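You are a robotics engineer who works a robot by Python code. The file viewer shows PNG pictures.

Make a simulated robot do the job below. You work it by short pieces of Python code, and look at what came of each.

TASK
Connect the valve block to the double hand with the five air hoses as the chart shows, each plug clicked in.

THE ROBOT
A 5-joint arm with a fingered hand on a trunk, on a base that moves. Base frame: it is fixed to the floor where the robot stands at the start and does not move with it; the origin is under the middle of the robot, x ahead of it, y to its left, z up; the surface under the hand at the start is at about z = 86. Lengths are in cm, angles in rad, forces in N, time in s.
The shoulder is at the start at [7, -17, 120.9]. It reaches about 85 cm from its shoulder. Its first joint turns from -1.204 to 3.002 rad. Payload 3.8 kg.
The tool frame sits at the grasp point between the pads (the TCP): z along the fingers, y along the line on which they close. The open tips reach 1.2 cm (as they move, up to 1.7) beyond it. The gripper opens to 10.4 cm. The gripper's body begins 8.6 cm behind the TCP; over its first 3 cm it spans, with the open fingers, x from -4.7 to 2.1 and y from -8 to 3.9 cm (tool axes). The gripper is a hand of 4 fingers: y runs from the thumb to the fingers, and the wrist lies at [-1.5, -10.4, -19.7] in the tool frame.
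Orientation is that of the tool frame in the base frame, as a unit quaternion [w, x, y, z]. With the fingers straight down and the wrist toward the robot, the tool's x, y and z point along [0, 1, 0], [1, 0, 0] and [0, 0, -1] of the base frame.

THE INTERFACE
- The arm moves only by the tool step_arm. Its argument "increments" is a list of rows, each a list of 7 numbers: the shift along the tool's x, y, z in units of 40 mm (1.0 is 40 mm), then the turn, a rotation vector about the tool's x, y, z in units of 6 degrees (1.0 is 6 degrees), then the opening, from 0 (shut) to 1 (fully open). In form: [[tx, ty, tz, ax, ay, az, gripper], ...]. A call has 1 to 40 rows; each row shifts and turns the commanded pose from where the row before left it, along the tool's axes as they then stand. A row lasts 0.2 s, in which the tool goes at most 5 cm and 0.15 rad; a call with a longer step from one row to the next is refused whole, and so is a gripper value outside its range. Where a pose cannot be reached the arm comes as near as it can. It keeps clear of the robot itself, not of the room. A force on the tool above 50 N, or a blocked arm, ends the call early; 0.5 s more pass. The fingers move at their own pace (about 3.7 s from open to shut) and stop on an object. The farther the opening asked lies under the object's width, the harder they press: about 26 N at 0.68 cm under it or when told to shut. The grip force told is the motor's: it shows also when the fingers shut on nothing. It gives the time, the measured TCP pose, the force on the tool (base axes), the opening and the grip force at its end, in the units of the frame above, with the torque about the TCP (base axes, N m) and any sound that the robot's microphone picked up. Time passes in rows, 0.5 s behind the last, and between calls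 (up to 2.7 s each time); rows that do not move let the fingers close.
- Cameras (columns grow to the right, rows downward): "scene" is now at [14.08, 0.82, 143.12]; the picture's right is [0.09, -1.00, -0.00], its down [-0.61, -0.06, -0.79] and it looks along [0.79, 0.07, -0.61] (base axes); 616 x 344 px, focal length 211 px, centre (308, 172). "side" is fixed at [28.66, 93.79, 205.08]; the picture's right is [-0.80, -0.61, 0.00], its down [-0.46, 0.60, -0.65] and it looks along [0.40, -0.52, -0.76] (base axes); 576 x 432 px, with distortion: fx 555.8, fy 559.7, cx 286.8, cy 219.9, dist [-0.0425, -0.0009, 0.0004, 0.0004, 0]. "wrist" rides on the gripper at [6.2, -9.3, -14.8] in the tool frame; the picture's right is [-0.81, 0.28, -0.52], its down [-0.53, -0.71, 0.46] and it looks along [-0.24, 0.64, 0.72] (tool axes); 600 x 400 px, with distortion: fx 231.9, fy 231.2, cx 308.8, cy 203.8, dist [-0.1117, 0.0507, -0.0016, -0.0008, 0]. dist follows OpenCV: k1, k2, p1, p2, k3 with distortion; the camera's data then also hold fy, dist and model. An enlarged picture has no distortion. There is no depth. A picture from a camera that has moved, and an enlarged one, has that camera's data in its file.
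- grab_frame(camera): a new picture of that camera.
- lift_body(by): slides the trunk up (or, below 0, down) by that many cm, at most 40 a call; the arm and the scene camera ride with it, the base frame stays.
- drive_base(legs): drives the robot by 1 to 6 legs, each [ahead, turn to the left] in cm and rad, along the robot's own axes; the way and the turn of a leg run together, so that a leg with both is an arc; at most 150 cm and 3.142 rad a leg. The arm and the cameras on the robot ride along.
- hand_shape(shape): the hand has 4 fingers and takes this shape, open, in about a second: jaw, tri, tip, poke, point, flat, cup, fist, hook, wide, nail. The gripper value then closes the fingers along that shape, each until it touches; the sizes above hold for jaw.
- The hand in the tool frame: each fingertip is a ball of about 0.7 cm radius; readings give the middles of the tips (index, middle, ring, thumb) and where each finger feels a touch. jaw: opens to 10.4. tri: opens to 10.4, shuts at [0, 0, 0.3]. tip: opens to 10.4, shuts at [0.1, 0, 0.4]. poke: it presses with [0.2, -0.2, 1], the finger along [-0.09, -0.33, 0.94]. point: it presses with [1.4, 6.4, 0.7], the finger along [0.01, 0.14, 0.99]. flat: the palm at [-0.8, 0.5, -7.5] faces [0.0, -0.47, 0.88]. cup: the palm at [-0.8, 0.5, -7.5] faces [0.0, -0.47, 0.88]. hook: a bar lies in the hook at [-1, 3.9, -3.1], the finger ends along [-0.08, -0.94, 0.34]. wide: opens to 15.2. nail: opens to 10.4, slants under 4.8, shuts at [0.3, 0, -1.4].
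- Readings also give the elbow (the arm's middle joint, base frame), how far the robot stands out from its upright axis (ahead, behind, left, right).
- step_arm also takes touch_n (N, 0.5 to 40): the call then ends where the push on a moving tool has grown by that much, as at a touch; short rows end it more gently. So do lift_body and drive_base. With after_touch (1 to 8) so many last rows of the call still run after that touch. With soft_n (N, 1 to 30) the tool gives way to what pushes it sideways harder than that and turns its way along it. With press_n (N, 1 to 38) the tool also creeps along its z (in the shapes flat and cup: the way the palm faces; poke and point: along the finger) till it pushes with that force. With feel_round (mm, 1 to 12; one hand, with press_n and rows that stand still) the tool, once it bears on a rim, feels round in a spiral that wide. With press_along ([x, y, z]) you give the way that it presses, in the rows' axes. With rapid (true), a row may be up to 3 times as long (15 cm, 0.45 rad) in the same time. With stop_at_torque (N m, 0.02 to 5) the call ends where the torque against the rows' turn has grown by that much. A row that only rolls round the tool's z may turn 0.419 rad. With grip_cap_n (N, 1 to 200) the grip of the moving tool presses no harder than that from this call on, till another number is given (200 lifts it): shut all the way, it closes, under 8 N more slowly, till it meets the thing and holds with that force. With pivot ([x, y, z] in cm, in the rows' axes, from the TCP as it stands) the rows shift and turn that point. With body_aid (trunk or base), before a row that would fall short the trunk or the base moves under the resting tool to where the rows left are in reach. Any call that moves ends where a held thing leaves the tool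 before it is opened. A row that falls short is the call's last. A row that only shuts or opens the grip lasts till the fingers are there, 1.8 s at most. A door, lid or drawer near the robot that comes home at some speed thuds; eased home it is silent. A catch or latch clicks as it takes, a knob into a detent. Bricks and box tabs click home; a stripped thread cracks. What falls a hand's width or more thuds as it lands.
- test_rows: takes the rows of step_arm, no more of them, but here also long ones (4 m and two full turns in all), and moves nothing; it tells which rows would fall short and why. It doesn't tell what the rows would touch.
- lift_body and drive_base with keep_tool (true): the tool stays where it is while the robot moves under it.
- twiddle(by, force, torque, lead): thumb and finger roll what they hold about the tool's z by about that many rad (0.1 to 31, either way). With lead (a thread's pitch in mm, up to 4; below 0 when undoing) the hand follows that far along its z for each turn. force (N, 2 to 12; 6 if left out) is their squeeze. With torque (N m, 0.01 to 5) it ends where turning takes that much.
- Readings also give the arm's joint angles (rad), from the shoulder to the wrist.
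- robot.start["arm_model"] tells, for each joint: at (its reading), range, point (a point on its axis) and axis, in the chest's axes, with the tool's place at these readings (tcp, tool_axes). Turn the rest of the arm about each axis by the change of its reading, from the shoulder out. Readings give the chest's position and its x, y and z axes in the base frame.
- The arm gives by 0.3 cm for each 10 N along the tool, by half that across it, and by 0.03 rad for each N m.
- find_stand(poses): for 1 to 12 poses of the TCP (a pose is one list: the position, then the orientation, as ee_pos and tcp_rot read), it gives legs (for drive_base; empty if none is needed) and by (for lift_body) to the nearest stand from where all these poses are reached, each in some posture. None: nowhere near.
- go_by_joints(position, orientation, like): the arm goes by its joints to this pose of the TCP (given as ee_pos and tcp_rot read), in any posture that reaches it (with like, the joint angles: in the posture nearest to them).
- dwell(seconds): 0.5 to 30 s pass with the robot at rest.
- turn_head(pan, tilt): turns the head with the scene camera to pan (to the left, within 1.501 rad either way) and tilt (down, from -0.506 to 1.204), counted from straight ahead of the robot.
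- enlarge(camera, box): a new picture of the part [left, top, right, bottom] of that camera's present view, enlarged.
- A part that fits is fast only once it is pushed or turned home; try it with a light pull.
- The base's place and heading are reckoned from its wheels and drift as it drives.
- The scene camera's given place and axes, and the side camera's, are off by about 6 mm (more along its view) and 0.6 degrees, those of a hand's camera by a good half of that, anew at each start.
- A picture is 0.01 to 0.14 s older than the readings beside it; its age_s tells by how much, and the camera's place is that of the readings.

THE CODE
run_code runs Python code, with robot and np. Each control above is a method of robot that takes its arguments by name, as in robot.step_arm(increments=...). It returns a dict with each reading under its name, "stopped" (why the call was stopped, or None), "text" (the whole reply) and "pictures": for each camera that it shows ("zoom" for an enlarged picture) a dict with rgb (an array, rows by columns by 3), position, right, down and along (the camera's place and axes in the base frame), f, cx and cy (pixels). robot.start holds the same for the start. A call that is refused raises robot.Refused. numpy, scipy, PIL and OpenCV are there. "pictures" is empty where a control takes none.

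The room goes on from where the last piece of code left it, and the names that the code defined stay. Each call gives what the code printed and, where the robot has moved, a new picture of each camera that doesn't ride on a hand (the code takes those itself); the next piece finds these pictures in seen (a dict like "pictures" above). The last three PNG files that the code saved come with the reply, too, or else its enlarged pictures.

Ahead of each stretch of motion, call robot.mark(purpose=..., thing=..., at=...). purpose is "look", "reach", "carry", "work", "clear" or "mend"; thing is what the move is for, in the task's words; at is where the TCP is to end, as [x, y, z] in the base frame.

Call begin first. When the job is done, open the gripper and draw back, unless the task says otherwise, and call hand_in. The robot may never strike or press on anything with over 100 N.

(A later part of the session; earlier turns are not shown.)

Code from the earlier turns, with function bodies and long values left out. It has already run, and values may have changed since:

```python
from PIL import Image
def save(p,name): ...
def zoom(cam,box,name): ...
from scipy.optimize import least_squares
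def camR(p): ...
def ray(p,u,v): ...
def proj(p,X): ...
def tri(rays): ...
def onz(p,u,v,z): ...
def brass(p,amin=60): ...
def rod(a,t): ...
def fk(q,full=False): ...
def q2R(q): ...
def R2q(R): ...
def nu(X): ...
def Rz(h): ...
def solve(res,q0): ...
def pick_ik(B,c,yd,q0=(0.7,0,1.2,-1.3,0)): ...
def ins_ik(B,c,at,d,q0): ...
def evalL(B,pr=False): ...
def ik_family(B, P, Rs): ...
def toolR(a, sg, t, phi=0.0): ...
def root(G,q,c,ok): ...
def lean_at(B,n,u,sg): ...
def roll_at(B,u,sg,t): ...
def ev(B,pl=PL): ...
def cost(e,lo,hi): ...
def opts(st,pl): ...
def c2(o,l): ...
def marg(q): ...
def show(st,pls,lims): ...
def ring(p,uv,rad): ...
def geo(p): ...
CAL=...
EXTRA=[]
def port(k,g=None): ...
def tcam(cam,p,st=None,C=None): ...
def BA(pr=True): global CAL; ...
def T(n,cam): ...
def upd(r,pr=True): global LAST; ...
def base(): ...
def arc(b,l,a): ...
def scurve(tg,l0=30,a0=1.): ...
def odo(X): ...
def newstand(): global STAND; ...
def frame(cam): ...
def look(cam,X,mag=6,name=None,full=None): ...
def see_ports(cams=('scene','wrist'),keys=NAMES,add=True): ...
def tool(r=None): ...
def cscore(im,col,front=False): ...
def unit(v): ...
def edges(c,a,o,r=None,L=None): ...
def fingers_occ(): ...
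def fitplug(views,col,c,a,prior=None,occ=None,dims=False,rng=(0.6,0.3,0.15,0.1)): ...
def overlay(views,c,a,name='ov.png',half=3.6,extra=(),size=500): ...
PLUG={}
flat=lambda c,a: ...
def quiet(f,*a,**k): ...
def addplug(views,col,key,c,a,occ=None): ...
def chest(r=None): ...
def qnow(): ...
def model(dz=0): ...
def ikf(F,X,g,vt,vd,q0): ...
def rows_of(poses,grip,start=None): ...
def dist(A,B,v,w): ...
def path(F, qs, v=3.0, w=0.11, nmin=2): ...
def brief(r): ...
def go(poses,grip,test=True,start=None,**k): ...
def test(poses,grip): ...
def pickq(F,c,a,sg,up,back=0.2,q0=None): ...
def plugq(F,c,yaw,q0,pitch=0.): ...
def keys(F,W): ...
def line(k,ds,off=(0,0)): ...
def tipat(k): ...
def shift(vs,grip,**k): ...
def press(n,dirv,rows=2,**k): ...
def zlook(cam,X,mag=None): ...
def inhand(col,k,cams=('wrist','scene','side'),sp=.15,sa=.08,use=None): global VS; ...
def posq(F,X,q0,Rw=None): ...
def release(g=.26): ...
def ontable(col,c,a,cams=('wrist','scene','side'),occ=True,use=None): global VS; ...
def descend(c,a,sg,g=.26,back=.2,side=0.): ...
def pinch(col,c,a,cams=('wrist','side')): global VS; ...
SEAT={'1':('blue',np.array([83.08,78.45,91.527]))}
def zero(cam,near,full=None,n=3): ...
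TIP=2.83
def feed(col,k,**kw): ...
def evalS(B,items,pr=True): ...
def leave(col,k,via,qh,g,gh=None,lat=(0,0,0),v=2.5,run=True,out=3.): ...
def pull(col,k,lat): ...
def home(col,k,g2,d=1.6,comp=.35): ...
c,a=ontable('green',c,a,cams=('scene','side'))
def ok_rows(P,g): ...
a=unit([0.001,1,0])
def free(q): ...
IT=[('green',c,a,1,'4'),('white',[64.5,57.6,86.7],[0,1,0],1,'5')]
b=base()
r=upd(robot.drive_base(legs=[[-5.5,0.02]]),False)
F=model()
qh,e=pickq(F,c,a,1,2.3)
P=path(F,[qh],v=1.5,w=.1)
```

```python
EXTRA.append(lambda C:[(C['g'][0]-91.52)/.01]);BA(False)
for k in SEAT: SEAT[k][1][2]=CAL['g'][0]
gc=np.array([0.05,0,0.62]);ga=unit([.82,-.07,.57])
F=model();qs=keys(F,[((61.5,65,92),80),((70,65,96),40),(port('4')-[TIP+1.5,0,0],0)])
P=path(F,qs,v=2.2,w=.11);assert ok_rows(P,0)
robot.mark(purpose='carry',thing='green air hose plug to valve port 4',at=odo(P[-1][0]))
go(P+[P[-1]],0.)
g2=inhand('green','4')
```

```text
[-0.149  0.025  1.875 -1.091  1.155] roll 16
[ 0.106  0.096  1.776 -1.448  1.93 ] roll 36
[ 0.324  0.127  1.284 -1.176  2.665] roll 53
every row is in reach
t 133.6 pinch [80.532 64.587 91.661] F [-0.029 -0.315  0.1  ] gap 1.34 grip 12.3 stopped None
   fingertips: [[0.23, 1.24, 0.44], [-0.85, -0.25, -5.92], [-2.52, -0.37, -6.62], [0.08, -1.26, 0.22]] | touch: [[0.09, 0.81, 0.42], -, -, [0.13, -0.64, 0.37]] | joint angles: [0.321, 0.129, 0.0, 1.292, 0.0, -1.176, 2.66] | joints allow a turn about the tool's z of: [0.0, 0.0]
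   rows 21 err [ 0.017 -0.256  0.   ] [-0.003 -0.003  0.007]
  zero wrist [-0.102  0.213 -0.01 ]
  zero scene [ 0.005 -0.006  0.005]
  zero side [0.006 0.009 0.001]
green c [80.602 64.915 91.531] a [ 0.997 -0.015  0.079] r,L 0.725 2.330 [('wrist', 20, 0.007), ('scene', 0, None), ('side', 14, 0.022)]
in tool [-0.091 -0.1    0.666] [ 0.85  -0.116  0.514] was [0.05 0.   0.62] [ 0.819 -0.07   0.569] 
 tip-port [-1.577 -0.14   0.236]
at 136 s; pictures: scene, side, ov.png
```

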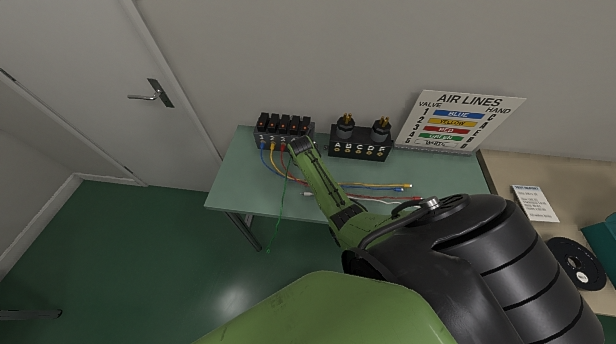

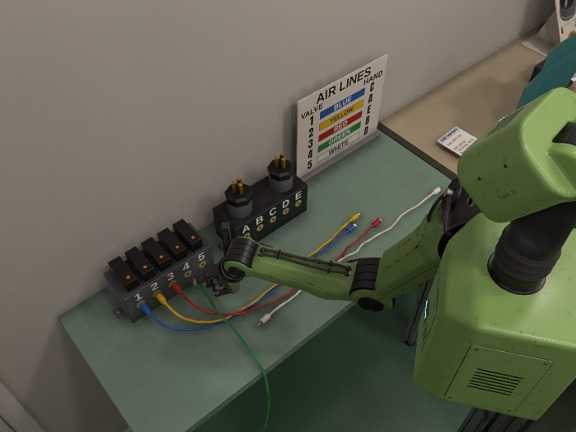

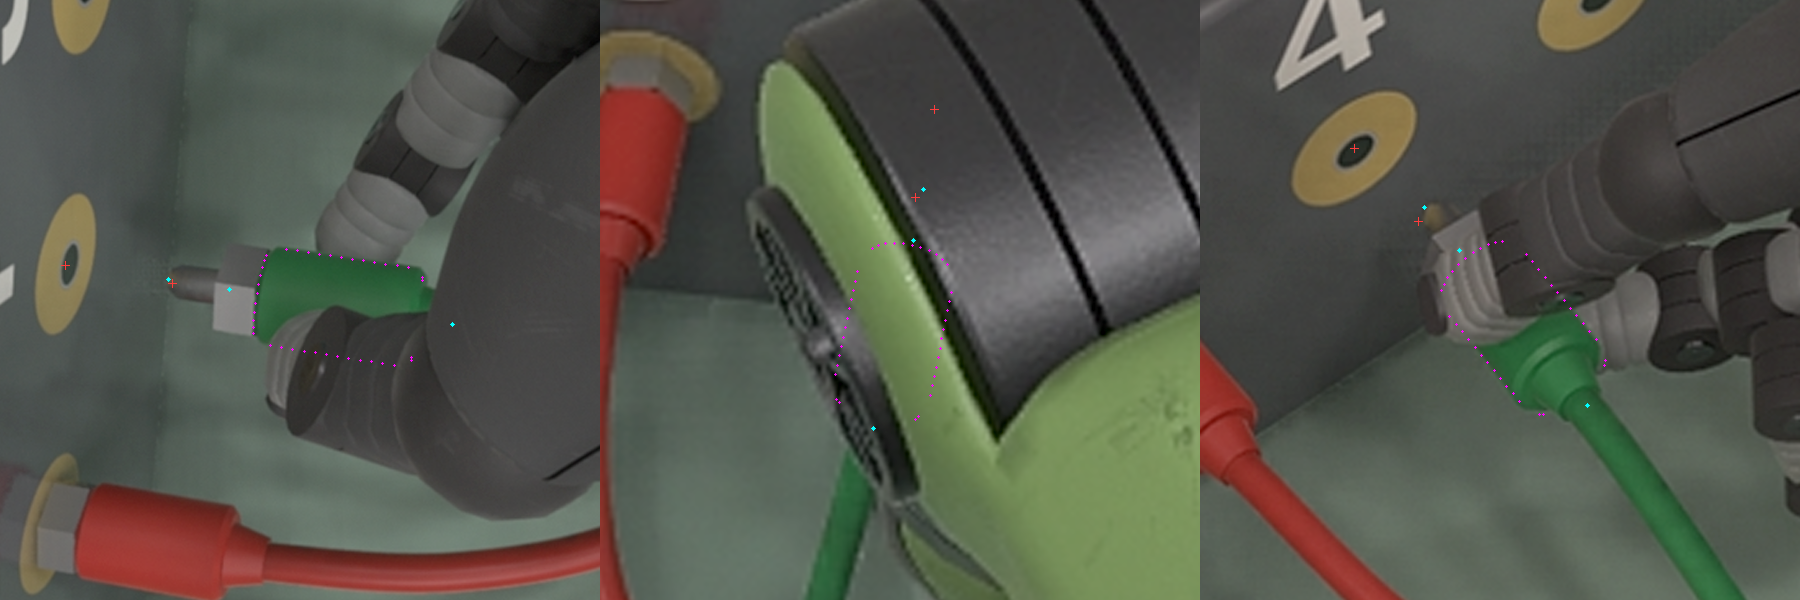

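```python
def ov2px(views,c,a,x,y,half=4.5,size=600):
    i=int(x//size);p=views[i];t=tcam(p['cam'],p,p['st']);k=t['f']/((c-t['position'])@t['along']);u0=proj(t,c+a*.6);s=size/(2*half*k)
    return ray(t,*(u0+(np.array([x-i*size,y])-size/2)/s))
def refit(col,k,g,marks,use=('wrist','side'),sp=.2,sa=.1,half=4.5):
    p,R=tool();c0=p+R@g[0];a0=R@g[1];rs=[(ov2px(VS,c0,a0,x,y,half),s) for x,y,s in marks]
    pr=lambda c,a:np.r_[(c-c0)/sp,(a-a0)/sa,np.ravel([np.cross(c+a*s-o,d)/.015 for (o,d),s in rs])]
    x=least_squares(lambda x:pr(x[:3],unit(x[3:])),np.r_[c0,a0]).x
    c1,a1=fitplug([v for v in VS if v['cam'] in use],col,x[:3],x[3:],pr,fingers_occ(),rng=(.15,.1)) if use else (x[:3],unit(x[3:]))
    print('c',c1,'a',a1,'in tool',R.T@(c1-p),R.T@a1,'\n tip-port',c1+a1*TIP-port(k))
    overlay(VS,c1,a1,extra=[port(k),port(k)*[0,1,1]+[(c1+a1*2.65)[0],0,0]],half=half,size=600);return R.T@(c1-p),R.T@a1
g2=refit('green','4',g2,[(185,284,2.5),(1436,216,2.5),(1576,402,-1.72)])
```

```text
green c [80.576 64.926 91.56 ] a [ 0.998 -0.053  0.025] r,L 0.725 2.330 [('wrist', 19, 0.023), ('side', 13, 0.013)]
c [80.576 64.926 91.56 ] a [ 0.998 -0.053  0.025] in tool [-0.108 -0.128  0.642] [ 0.853 -0.051  0.519] 
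 tip-port [-1.599 -0.237  0.112]
at 136 s; pictures: ov.png
```

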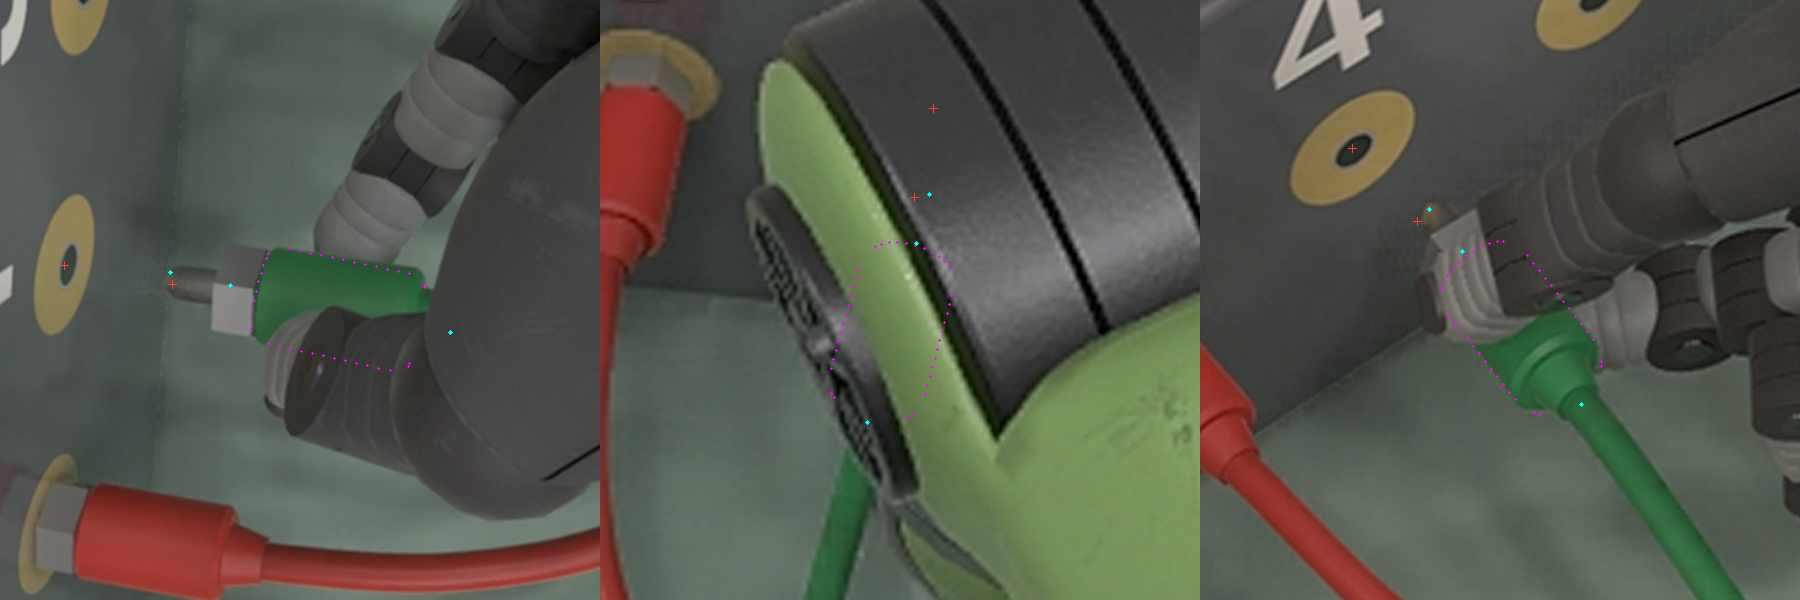

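```python
p,R=tool();c0=p+R@g2[0];a0=R@g2[1]
X,e=tri([ov2px(VS,c0,a0,184,284),ov2px(VS,c0,a0,1434,216)]);print(X-port('4'),e)
VS=[zlook('wrist',X,6),zlook('side',X)]
overlay(VS,c0+a0*1.4,a0,extra=[port('4'),X],half=3,size=900);print(VS[0]['position'],tcam('wrist',VS[0])['position'])
```

```text
[-2.075 -0.154  0.305] [0.0007352282642727209, 0.0007352282642521915]
  zero wrist [-0.103  0.214 -0.01 ]
  zero side [0.007 0.008 0.001]
[ 89.317  38.994 108.83 ] [ 77.595  57.97  108.901]
at 140 s; pictures: ov.png
```

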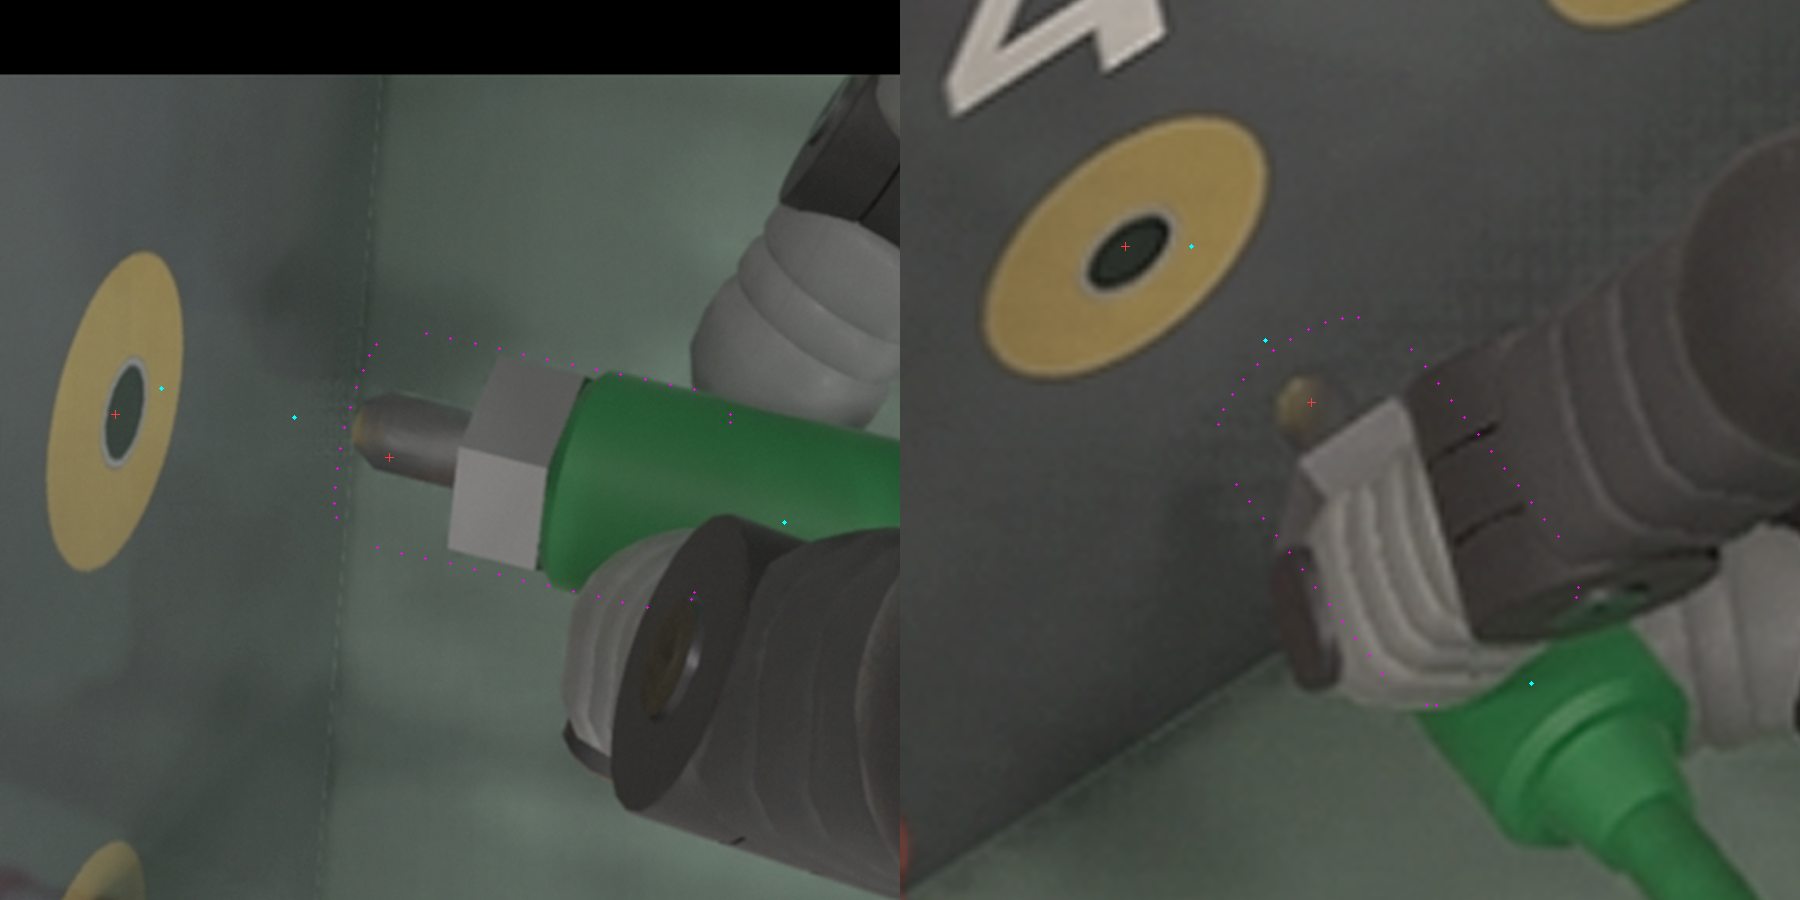

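```python
r=upd(robot.dwell(seconds=2),False);brief(r)
gc,ga=g2;g2=inhand('green','4',cams=('wrist','side'))
```

```text
t 144.5 pinch [80.521 64.593 91.671] F [-0.304 -0.893 -1.   ] gap 1.25 grip 12.2 stopped None
   mean force: [-0.16, -0.01, -0.12] | fingertips: [[0.11, 1.12, 0.3], [-0.85, -0.25, -5.92], [-2.52, -0.37, -6.62], [0.15, -1.34, 0.16]] | touch: [[-0.01, 0.69, 0.39], -, -, [0.05, -0.68, 0.28]] | joint angles: [0.321, 0.129, 0.0, 1.292, 0.0, -1.176, 2.66]
  zero wrist [-0.096  0.215 -0.007]
  zero side [0.005 0.008 0.001]
green c [80.543 64.965 91.611] a [ 0.999 -0.047 -0.003] r,L 0.725 2.330 [('wrist', 18, 0.008), ('side', 13, 0.006)]
in tool [-0.131 -0.178  0.629] [ 0.841 -0.034  0.54 ] was [-0.108 -0.128  0.642] [ 0.853 -0.051  0.519] 
 tip-port [-1.631 -0.178  0.085]
at 146 s; pictures: scene, side, ov.png
```

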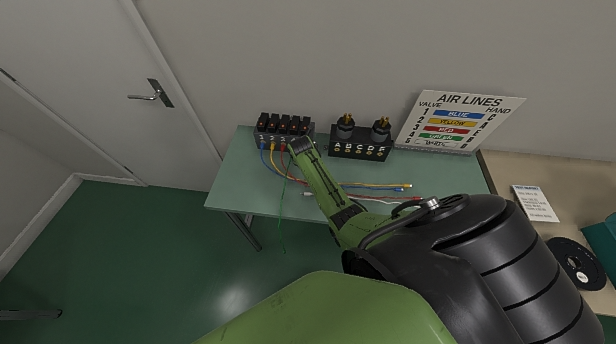

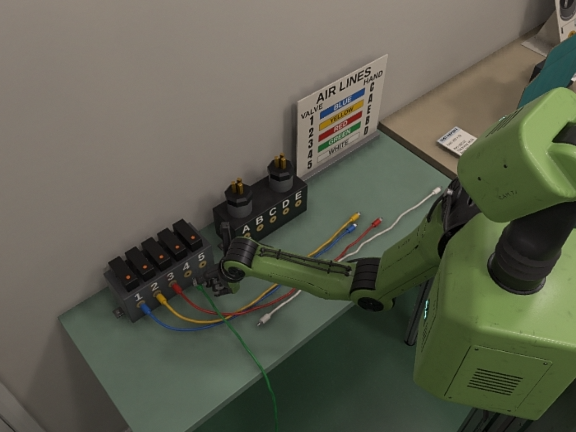

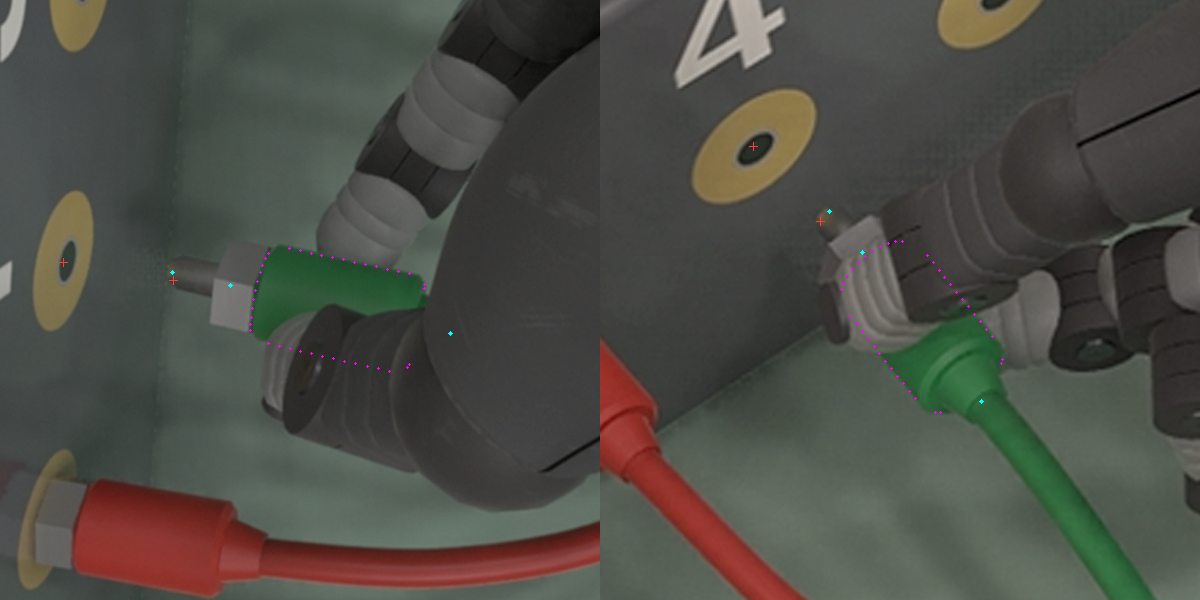

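```python
gc,ga=g2;p,R=tool();gc=gc+R.T@[0,.03,-.03]
g2=feed('green','4',cams=('wrist','side'))
```

```text
t 149.0 pinch [82.459 64.746 91.632] F [-1.019 -1.781 -1.6  ] gap 1.07 grip 24.8 stopped stopped in row 12: the force on the tool changed by as much as was asked; the commanded pose now lies on the row's line, as far along as the tool got
   fingertips: [[0.11, 1.12, 0.3], [-0.85, -0.25, -5.92], [-2.52, -0.37, -6.62], [-0.04, -1.13, 0.26]] | touch: [[-0.08, 0.75, 0.35], -, -, [0.0, -0.68, 0.43]] | joint angles: [0.393, 0.143, 0.0, 1.185, 0.0, -1.159, 2.594] | joints allow a turn about the tool's z of: [0.0, 0.0] | stopped in row 12: the force on the tool changed by as much as was asked; the commanded pose now lies on the row's line, as far along as the tool got
   rows 12 err [-0.557  0.131  0.003] [ 0.004  0.001 -0.002]
tip by arm [0.294 0.127 0.004]
  zero wrist [ 0.12  -0.006  0.036]
  zero side [0.005 0.003 0.001]
green c [82.724 65.014 91.139] a [0.998 0.033 0.05 ] r,L 0.725 2.330 [('wrist', 16, 0.006), ('side', 12, 0.017)]
in tool [-0.005  0.195  0.936] [ 0.841 -0.095  0.533] was [-0.154 -0.173  0.664] [ 0.841 -0.034  0.54 ] 
 tip-port [ 0.549  0.096 -0.236]
at 150 s; pictures: scene, side, ov.png
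```

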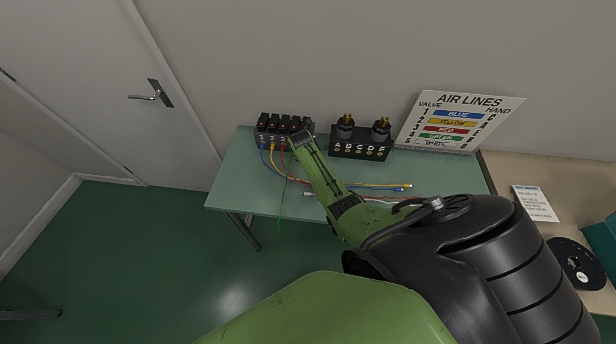

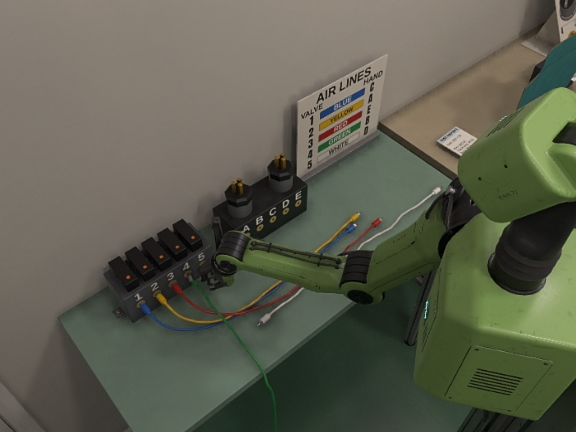

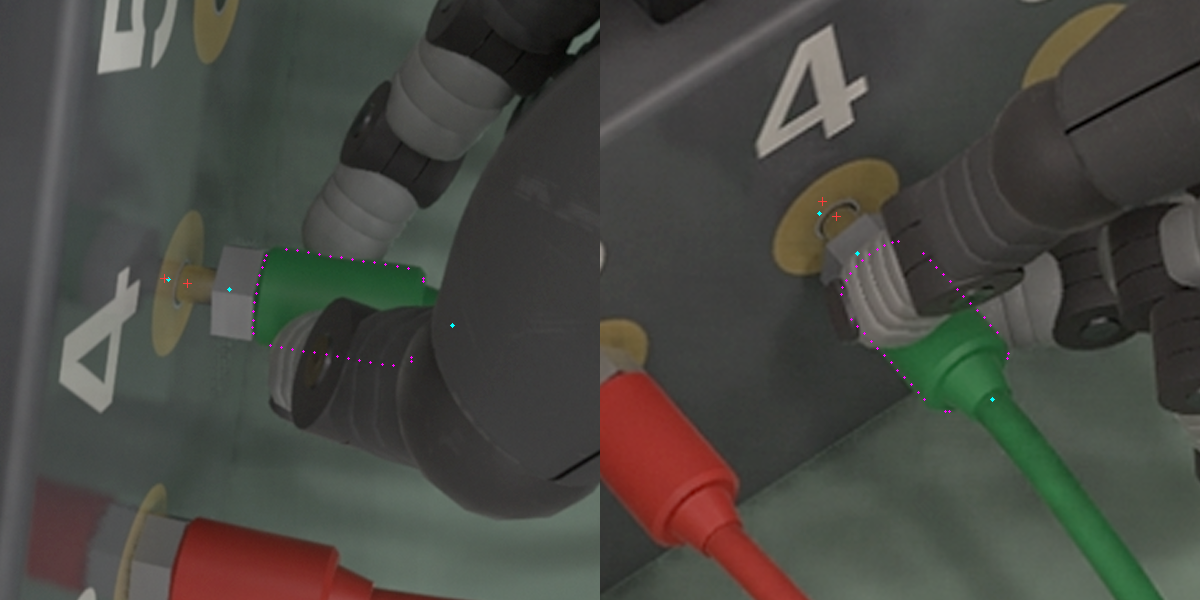

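```python
def byaxis(k,g2,w=2.):
    p,R=tool();a=R@g2[1];return R.T@(port(k)-[2.45,0,0]-w*a*[0,1,1]-p),g2[1]
g2=byaxis('4',g2,1.6);gc,ga=g2;ok=home('green','4',g2,comp=.3);g2=inhand('green','4',cams=('wrist','side'),sp=.2,sa=.12);Image.open('ov.png').save('ov1.png')
PLUG['white']=ontable('white',[64.3,56.8,86.7],[0,1,0],cams=('scene','side'),occ=False)
```

```text
off [0.    0.053 0.081] comp [0.    0.193 0.229]
t 155.4 pinch [83.795 64.791 92.07 ] F [-6.694 -5.17   1.   ] gap 0.71 grip 5.4 stopped None
   fingertips: [[0.17, 0.91, 0.28], [-0.78, -0.33, -5.02], [-2.52, -0.64, -5.79], [0.02, -0.49, 0.16]] | touch: [[-0.12, 0.74, 0.63], -, -, [-0.1, -0.03, 0.62]] | joint angles: [0.442, 0.15, 0.0, 1.122, 0.0, -1.152, 2.587] | joints allow a turn about the tool's z of: [0.0, 0.0]
   rows 12 err [-0.265 -0.199  0.13 ] [-0.005  0.002 -0.005]
no snap
  zero wrist [0.072 0.201 0.025]
  zero side [ 0.004  0.005 -0.001]
green c [83.901 65.624 91.855] a [ 0.962 -0.267  0.063] r,L 0.725 2.330 [('wrist', 0, None), ('side', 8, 0.012)]
in tool [-0.294 -0.38   1.05 ] [0.944 0.086 0.32 ] was [-0.03   0.009  0.642] [ 0.841 -0.095  0.533] 
 tip-port [ 1.623 -0.143  0.516]
  zero scene [0.01  0.005 0.006]
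  zero side [0.004 0.003 0.   ]
white c [64.979 56.673 86.703] a [-0.082  0.997 -0.002] r,L 0.726 2.330 [('scene', 39, 0.016), ('side', 39, 0.034)]
at 156 s; pictures: scene, side, ov1.png, ov.png
```

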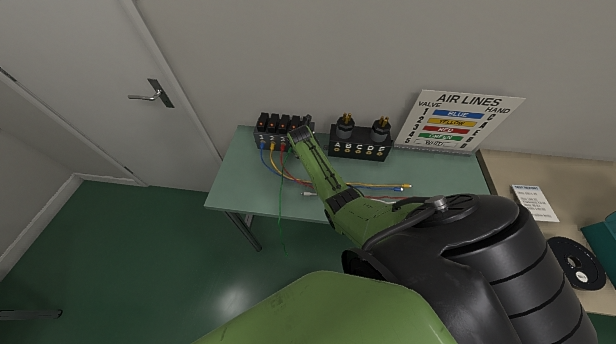

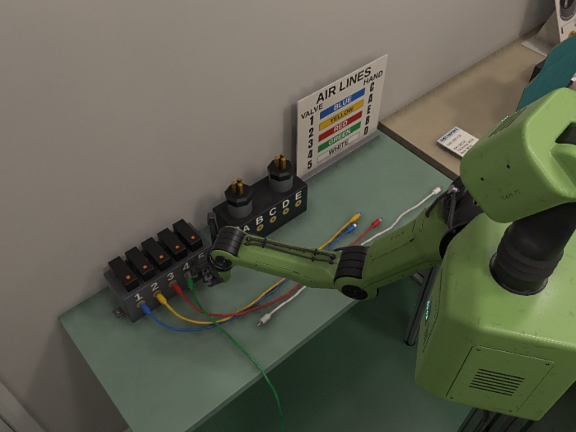

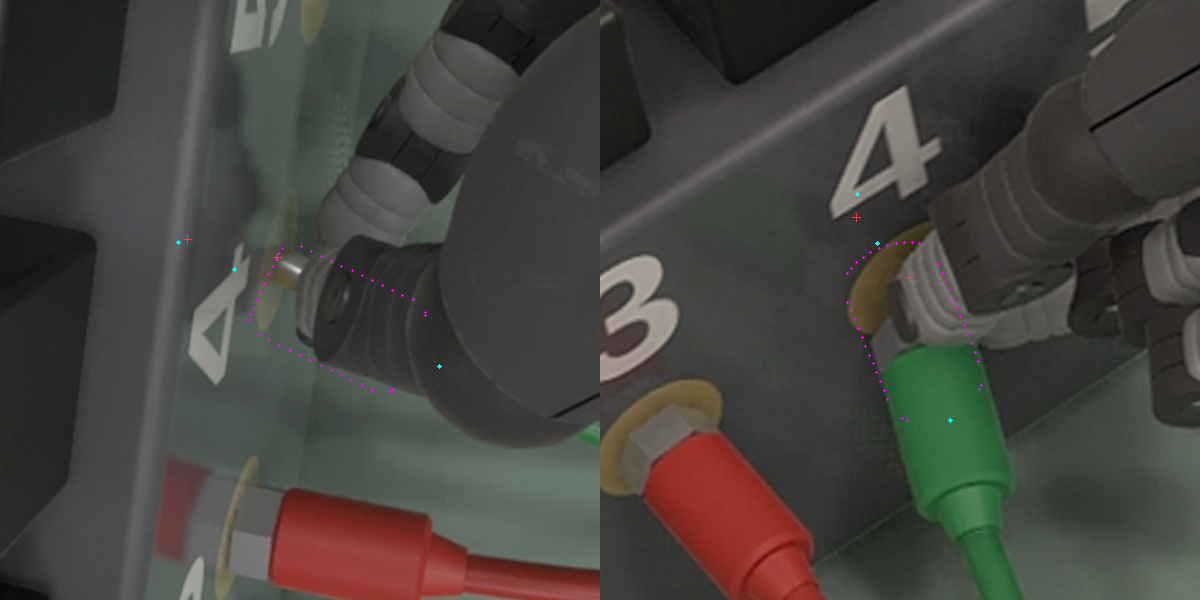

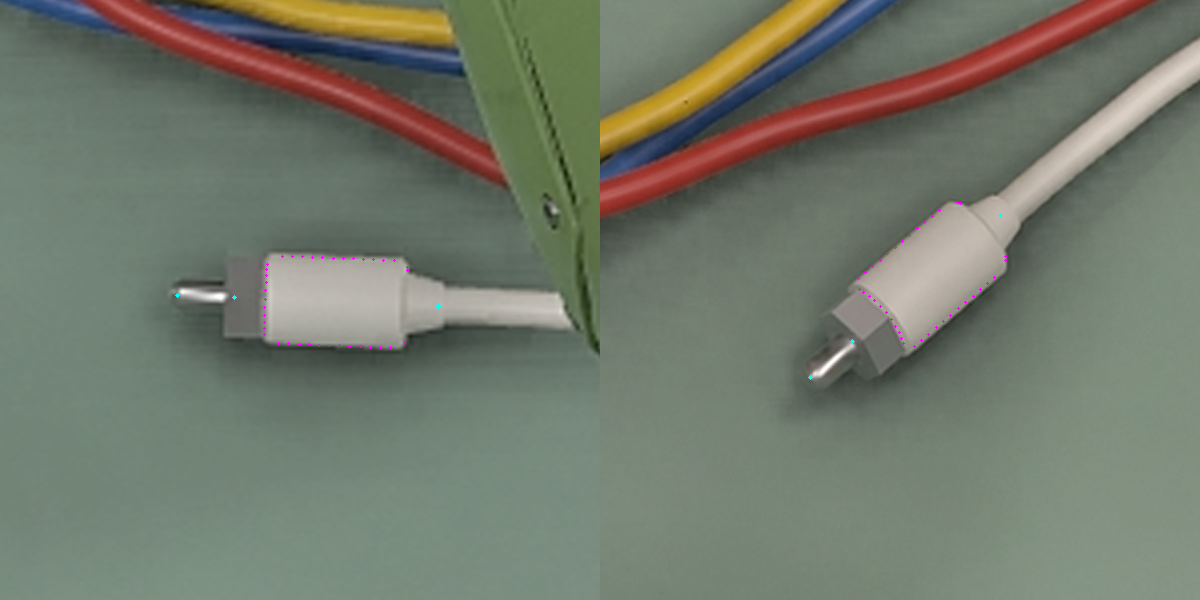

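```python
a0=unit([1,-.35,.2]);c0=port('4')-a0*2.4
VS=[zlook('wrist',c0,4),zlook('scene',c0),zlook('side',c0)]
c1,a1=fitplug(VS[1:],'green',c0,a0,lambda c,a:np.cross(port('4')+[.15,0,0]-c,a)/.08,fingers_occ())
print(c1+a1*TIP-port('4'));p,R=tool();print('in tool',R.T@(c1-p),R.T@a1);print(R)
overlay(VS,c1,a1,extra=[port('4')]+[p+R@t for t in([-0.12,0.74,0.63],[-0.1,-0.03,0.62])],half=3.5,size=660);
```

```text
zero wrist [0.07  0.193 0.024]
  zero scene [0.009 0.006 0.006]
  zero side [ 0.004  0.005 -0.001]
green c [82.565 66.026 91.082] a [ 0.922 -0.352  0.163] r,L 0.725 2.330 [('scene', 29, 0.026), ('side', 34, 0.008)]
[0.173 0.019 0.024]
in tool [-1.843  0.003  1.009] [0.98  0.067 0.189]
[[ 0.839 -0.04   0.543]
 [-0.436 -0.647  0.626]
 [ 0.326 -0.761 -0.56 ]]
at 156 s; pictures: ov.png
```

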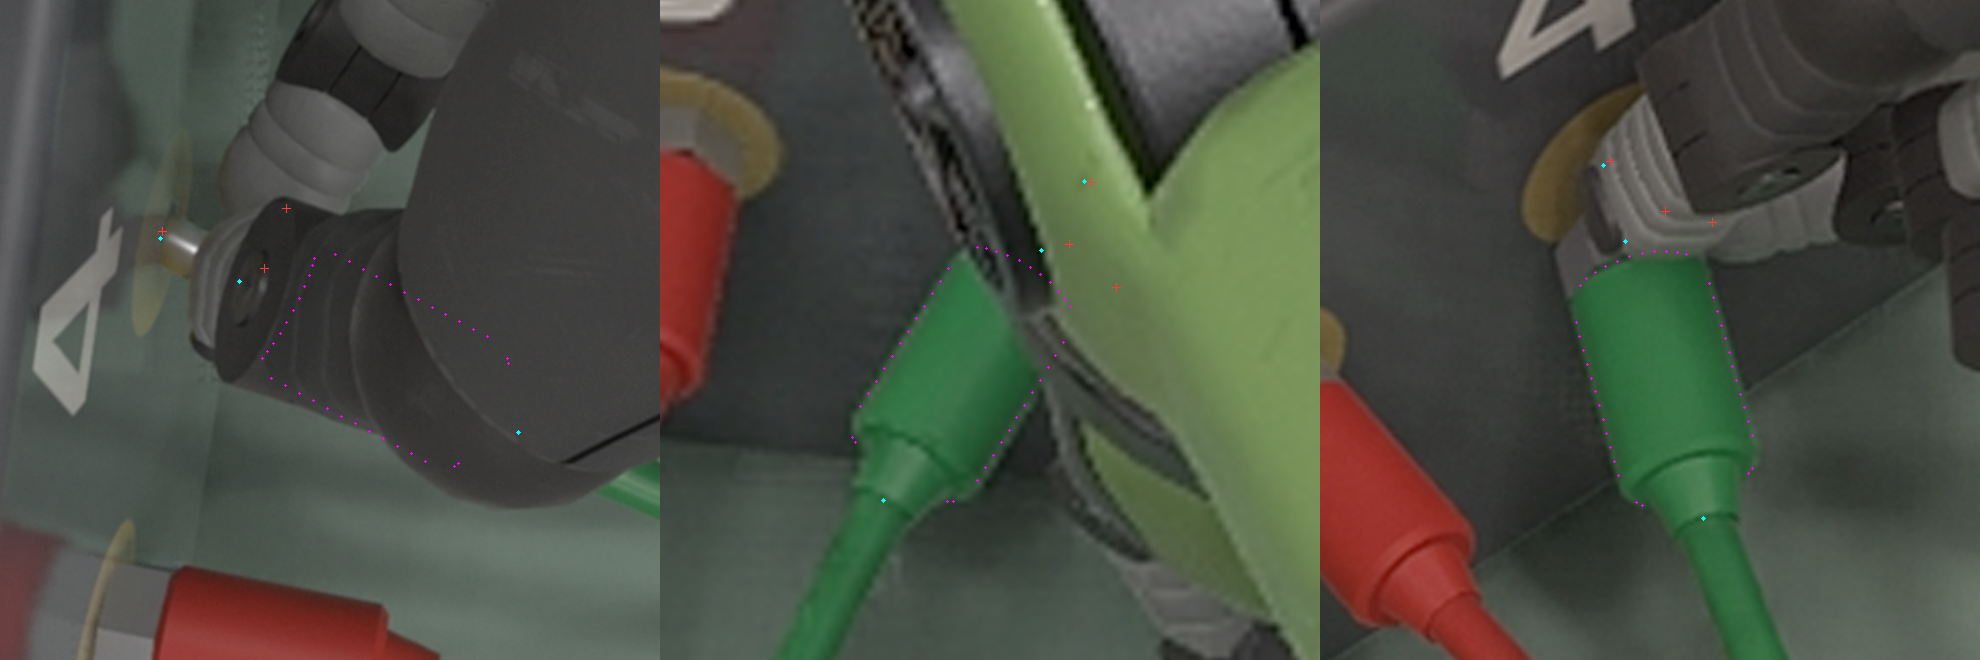

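```python
robot.mark(purpose='mend',thing='regrip the slipped green plug in valve port 4',at=odo(c1))
def gstate():
    global VS,c1,a1
    VS=[quiet(zlook,'wrist',c1,4),quiet(zlook,'scene',c1),quiet(zlook,'side',c1)];c0,a0=c1,a1
    c1,a1=fitplug(VS[1:],'green',c0,a0,lambda c,a:np.r_[np.cross(port('4')+[.15,0,0]-c,a)/.06,(c-c0)/.4],fingers_occ())
    p,R=tool();print('tip',c1+a1*TIP-port('4'),'in tool',R.T@(c1-p),R.T@a1)
    overlay(VS,c1,a1,extra=[port('4')],half=3.5,size=660)
u0=np.array([-.2,-.13,0])
r=shift([u0*.5,u0]+[u0-a1*s for s in(.15,.35,.55,.7)]+[u0-a1*.7]*2,0.)
gstate()
```

```text
t 158.6 pinch [83.112 64.94  92.041] F [-1.998 -2.422  1.3  ] gap 0.55 grip 5.2 stopped None
   mean force: [-1.24, -2.12, 0.81] | fingertips: [[0.17, 0.91, 0.28], [-0.79, -0.31, -4.7], [-2.48, -0.7, -5.61], [-0.02, -0.44, 0.2]] | touch: [[0.13, 0.67, 0.66], -, -, [-0.04, -0.01, 0.74]] | joint angles: [0.417, 0.145, 0.0, 1.159, 0.0, -1.161, 2.59] | joints allow a turn about the tool's z of: [0.0, 0.0]
   rows 8 err [0.163 0.031 0.084] [0.006 0.    0.004]
green c [82.543 66.16  90.942] a [ 0.898 -0.393  0.199] r,L 0.725 2.330 [('scene', 22, 0.011), ('side', 31, 0.007)]
tip [ 0.084  0.037 -0.013] in tool [-1.314  0.079  1.425] [0.99  0.066 0.126]
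at 160 s; pictures: scene, side, ov.png
```

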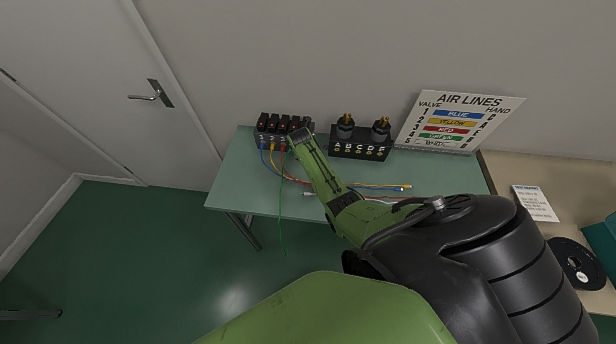

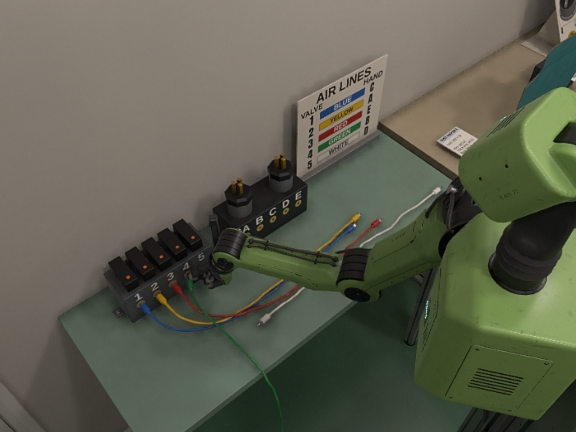

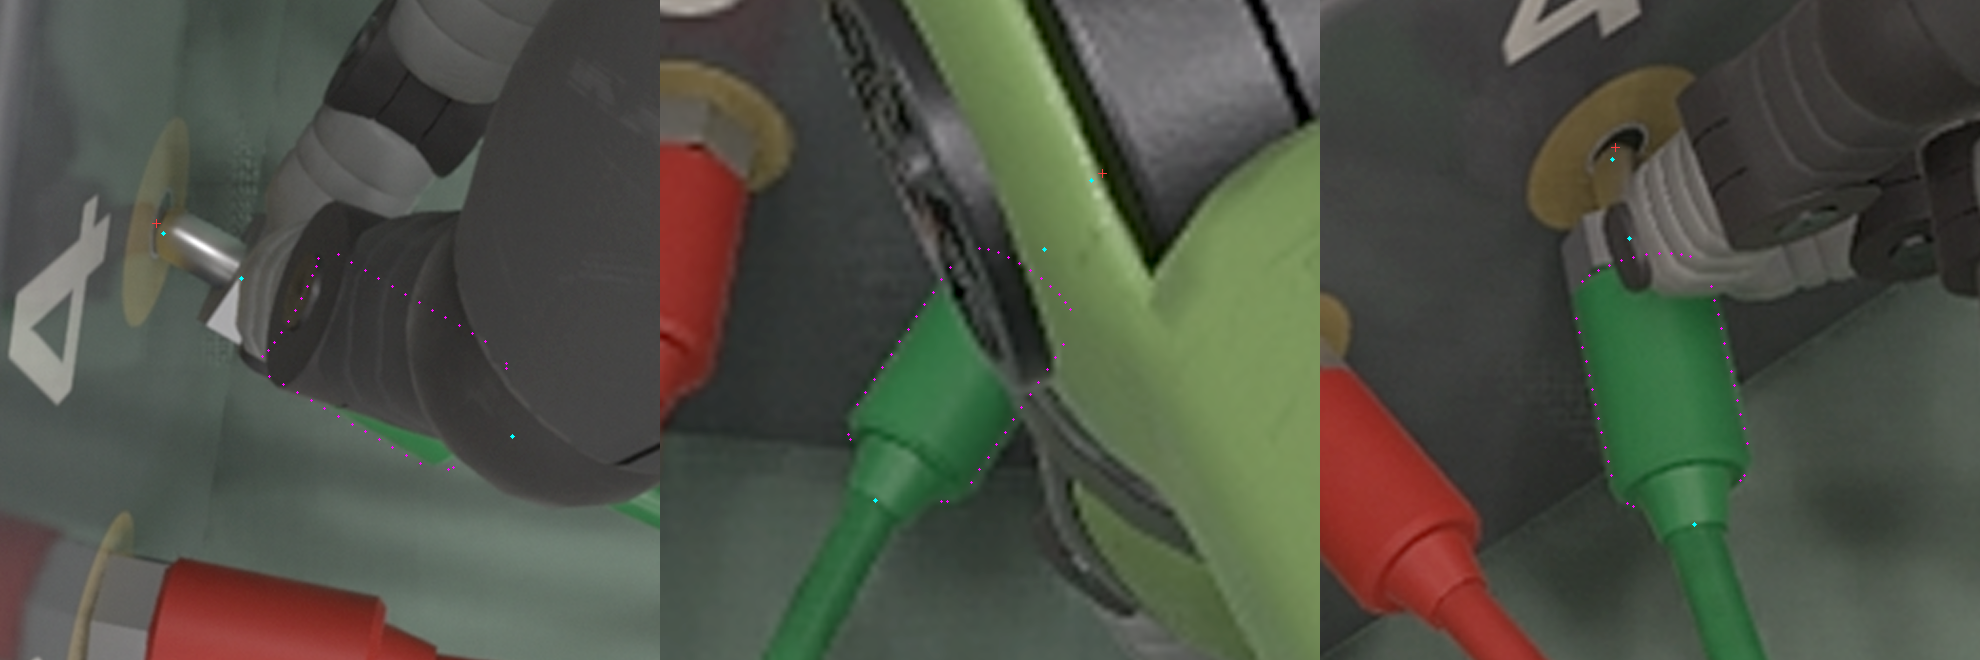

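```python
p,R=tool();at=R.T@a1;wv=R@unit([-at[2],0,at[0]]);print(wv)
r=shift([wv*.08,wv*.15,wv*.15,wv*.15],.035)
gstate()
```

```text
[ 0.429  0.681 -0.593]
t 163.2 pinch [83.308 65.151 91.721] F [-1.197 -2.336  1.2  ] gap 0.42 grip 0.0 stopped None
   mean force: [-1.94, -2.85, 0.71] | fingertips: [[0.08, 1.07, 0.45], [-0.77, -0.44, -4.66], [-2.47, -0.72, -5.57], [-0.01, -0.97, 0.33]] | touch: [[0.03, 0.79, 0.78], -, -, [-0.05, -0.59, 0.78]] | joint angles: [0.424, 0.143, 0.0, 1.14, 0.0, -1.15, 2.588] | joints allow a turn about the tool's z of: [0.0, 0.0]
   rows 4 err [ 0.133  0.109 -0.231] [-0.     0.003 -0.   ]
green c [82.625 66.259 91.034] a [ 0.881 -0.44   0.173] r,L 0.725 2.330 [('scene', 20, 0.011), ('side', 27, 0.007)]
tip [0.119 0.003 0.006] in tool [-1.227 -0.16   1.064] [0.988 0.115 0.101]
at 164 s; pictures: scene, side, ov.png
```

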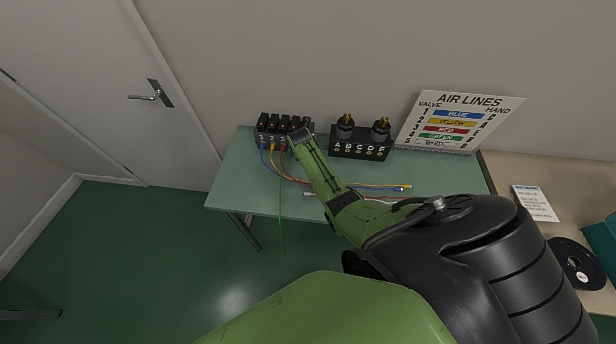

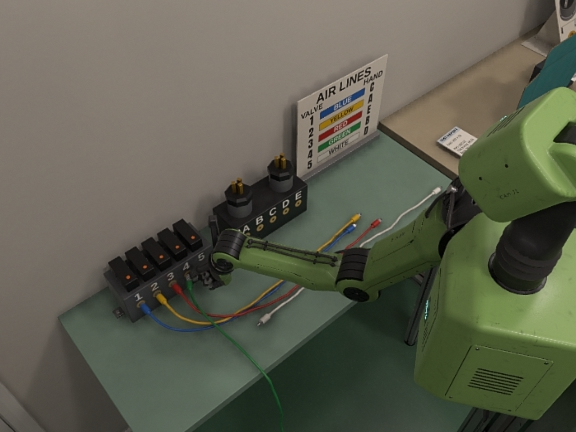

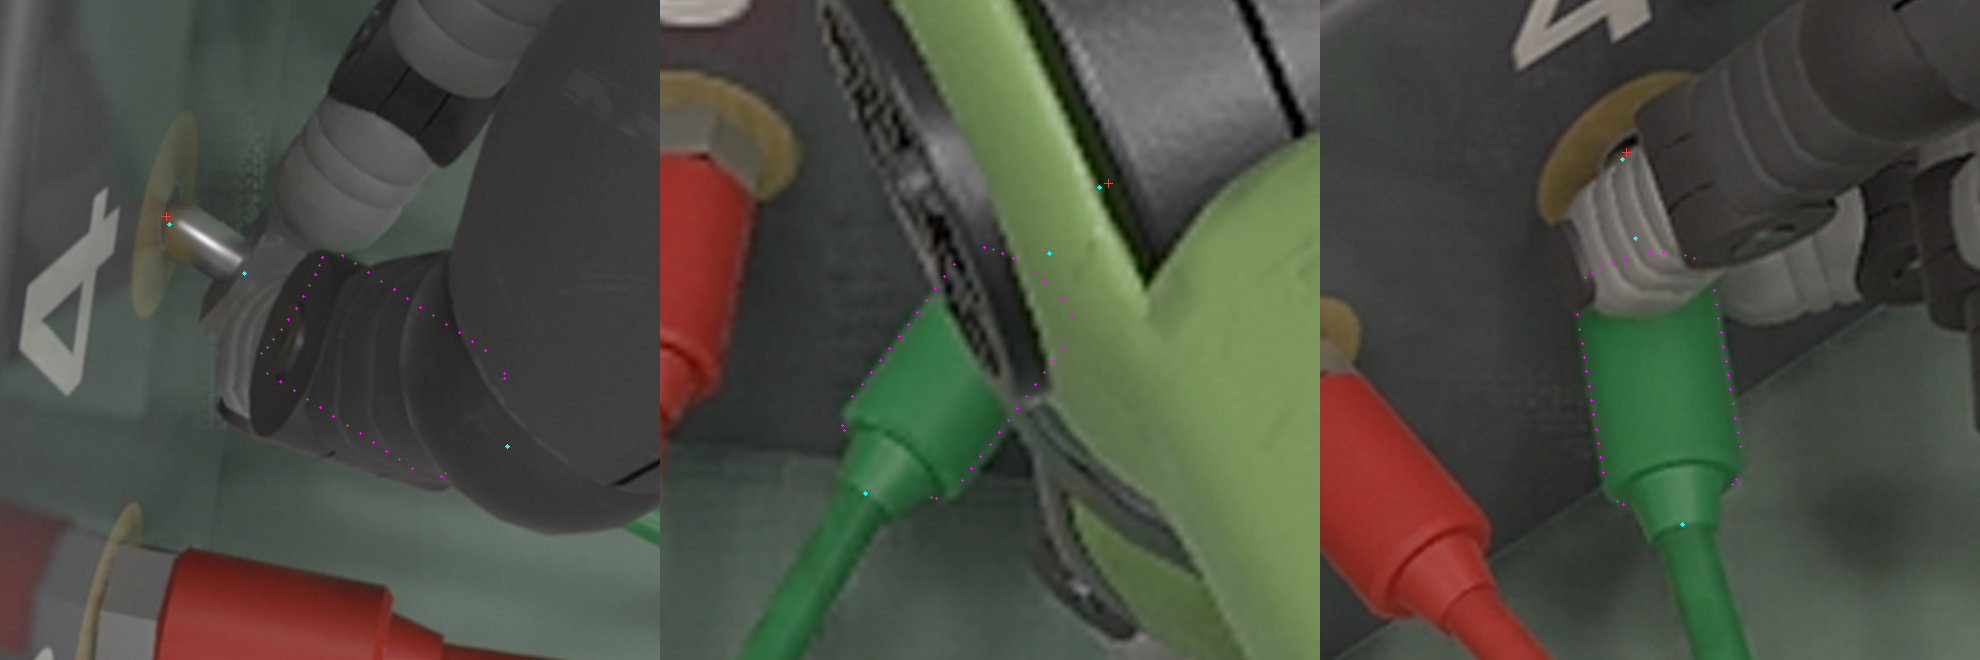

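```python
r=shift([wv*.03,wv*.06,wv*.06,wv*.06],.075)
gstate()
```

```text
t 165.7 pinch [83.319 65.194 91.711] F [ 0.092 -2.136  0.   ] gap 0.84 grip 4.9 stopped None
   mean force: [-1.59, -2.55, 0.37] | fingertips: [[0.1, 1.06, 0.44], [-0.77, -0.44, -4.66], [-2.47, -0.72, -5.57], [0.02, -1.12, 0.3]] | touch: [[0.18, 0.74, 0.64], -, -, [-0.1, -0.6, 0.68]] | joint angles: [0.424, 0.143, 0.0, 1.14, 0.0, -1.148, 2.588] | joints allow a turn about the tool's z of: [0.0, 0.0]
   rows 4 err [-0.015  0.003  0.026] [0. 0. 0.]
green c [82.574 66.209 91.071] a [ 0.895 -0.418  0.158] r,L 0.725 2.330 [('scene', 19, 0.012), ('side', 27, 0.007)]
tip [0.106 0.016 0.001] in tool [-1.223 -0.133  0.945] [0.985 0.111 0.131]
at 166 s; pictures: scene, side, ov.png
```

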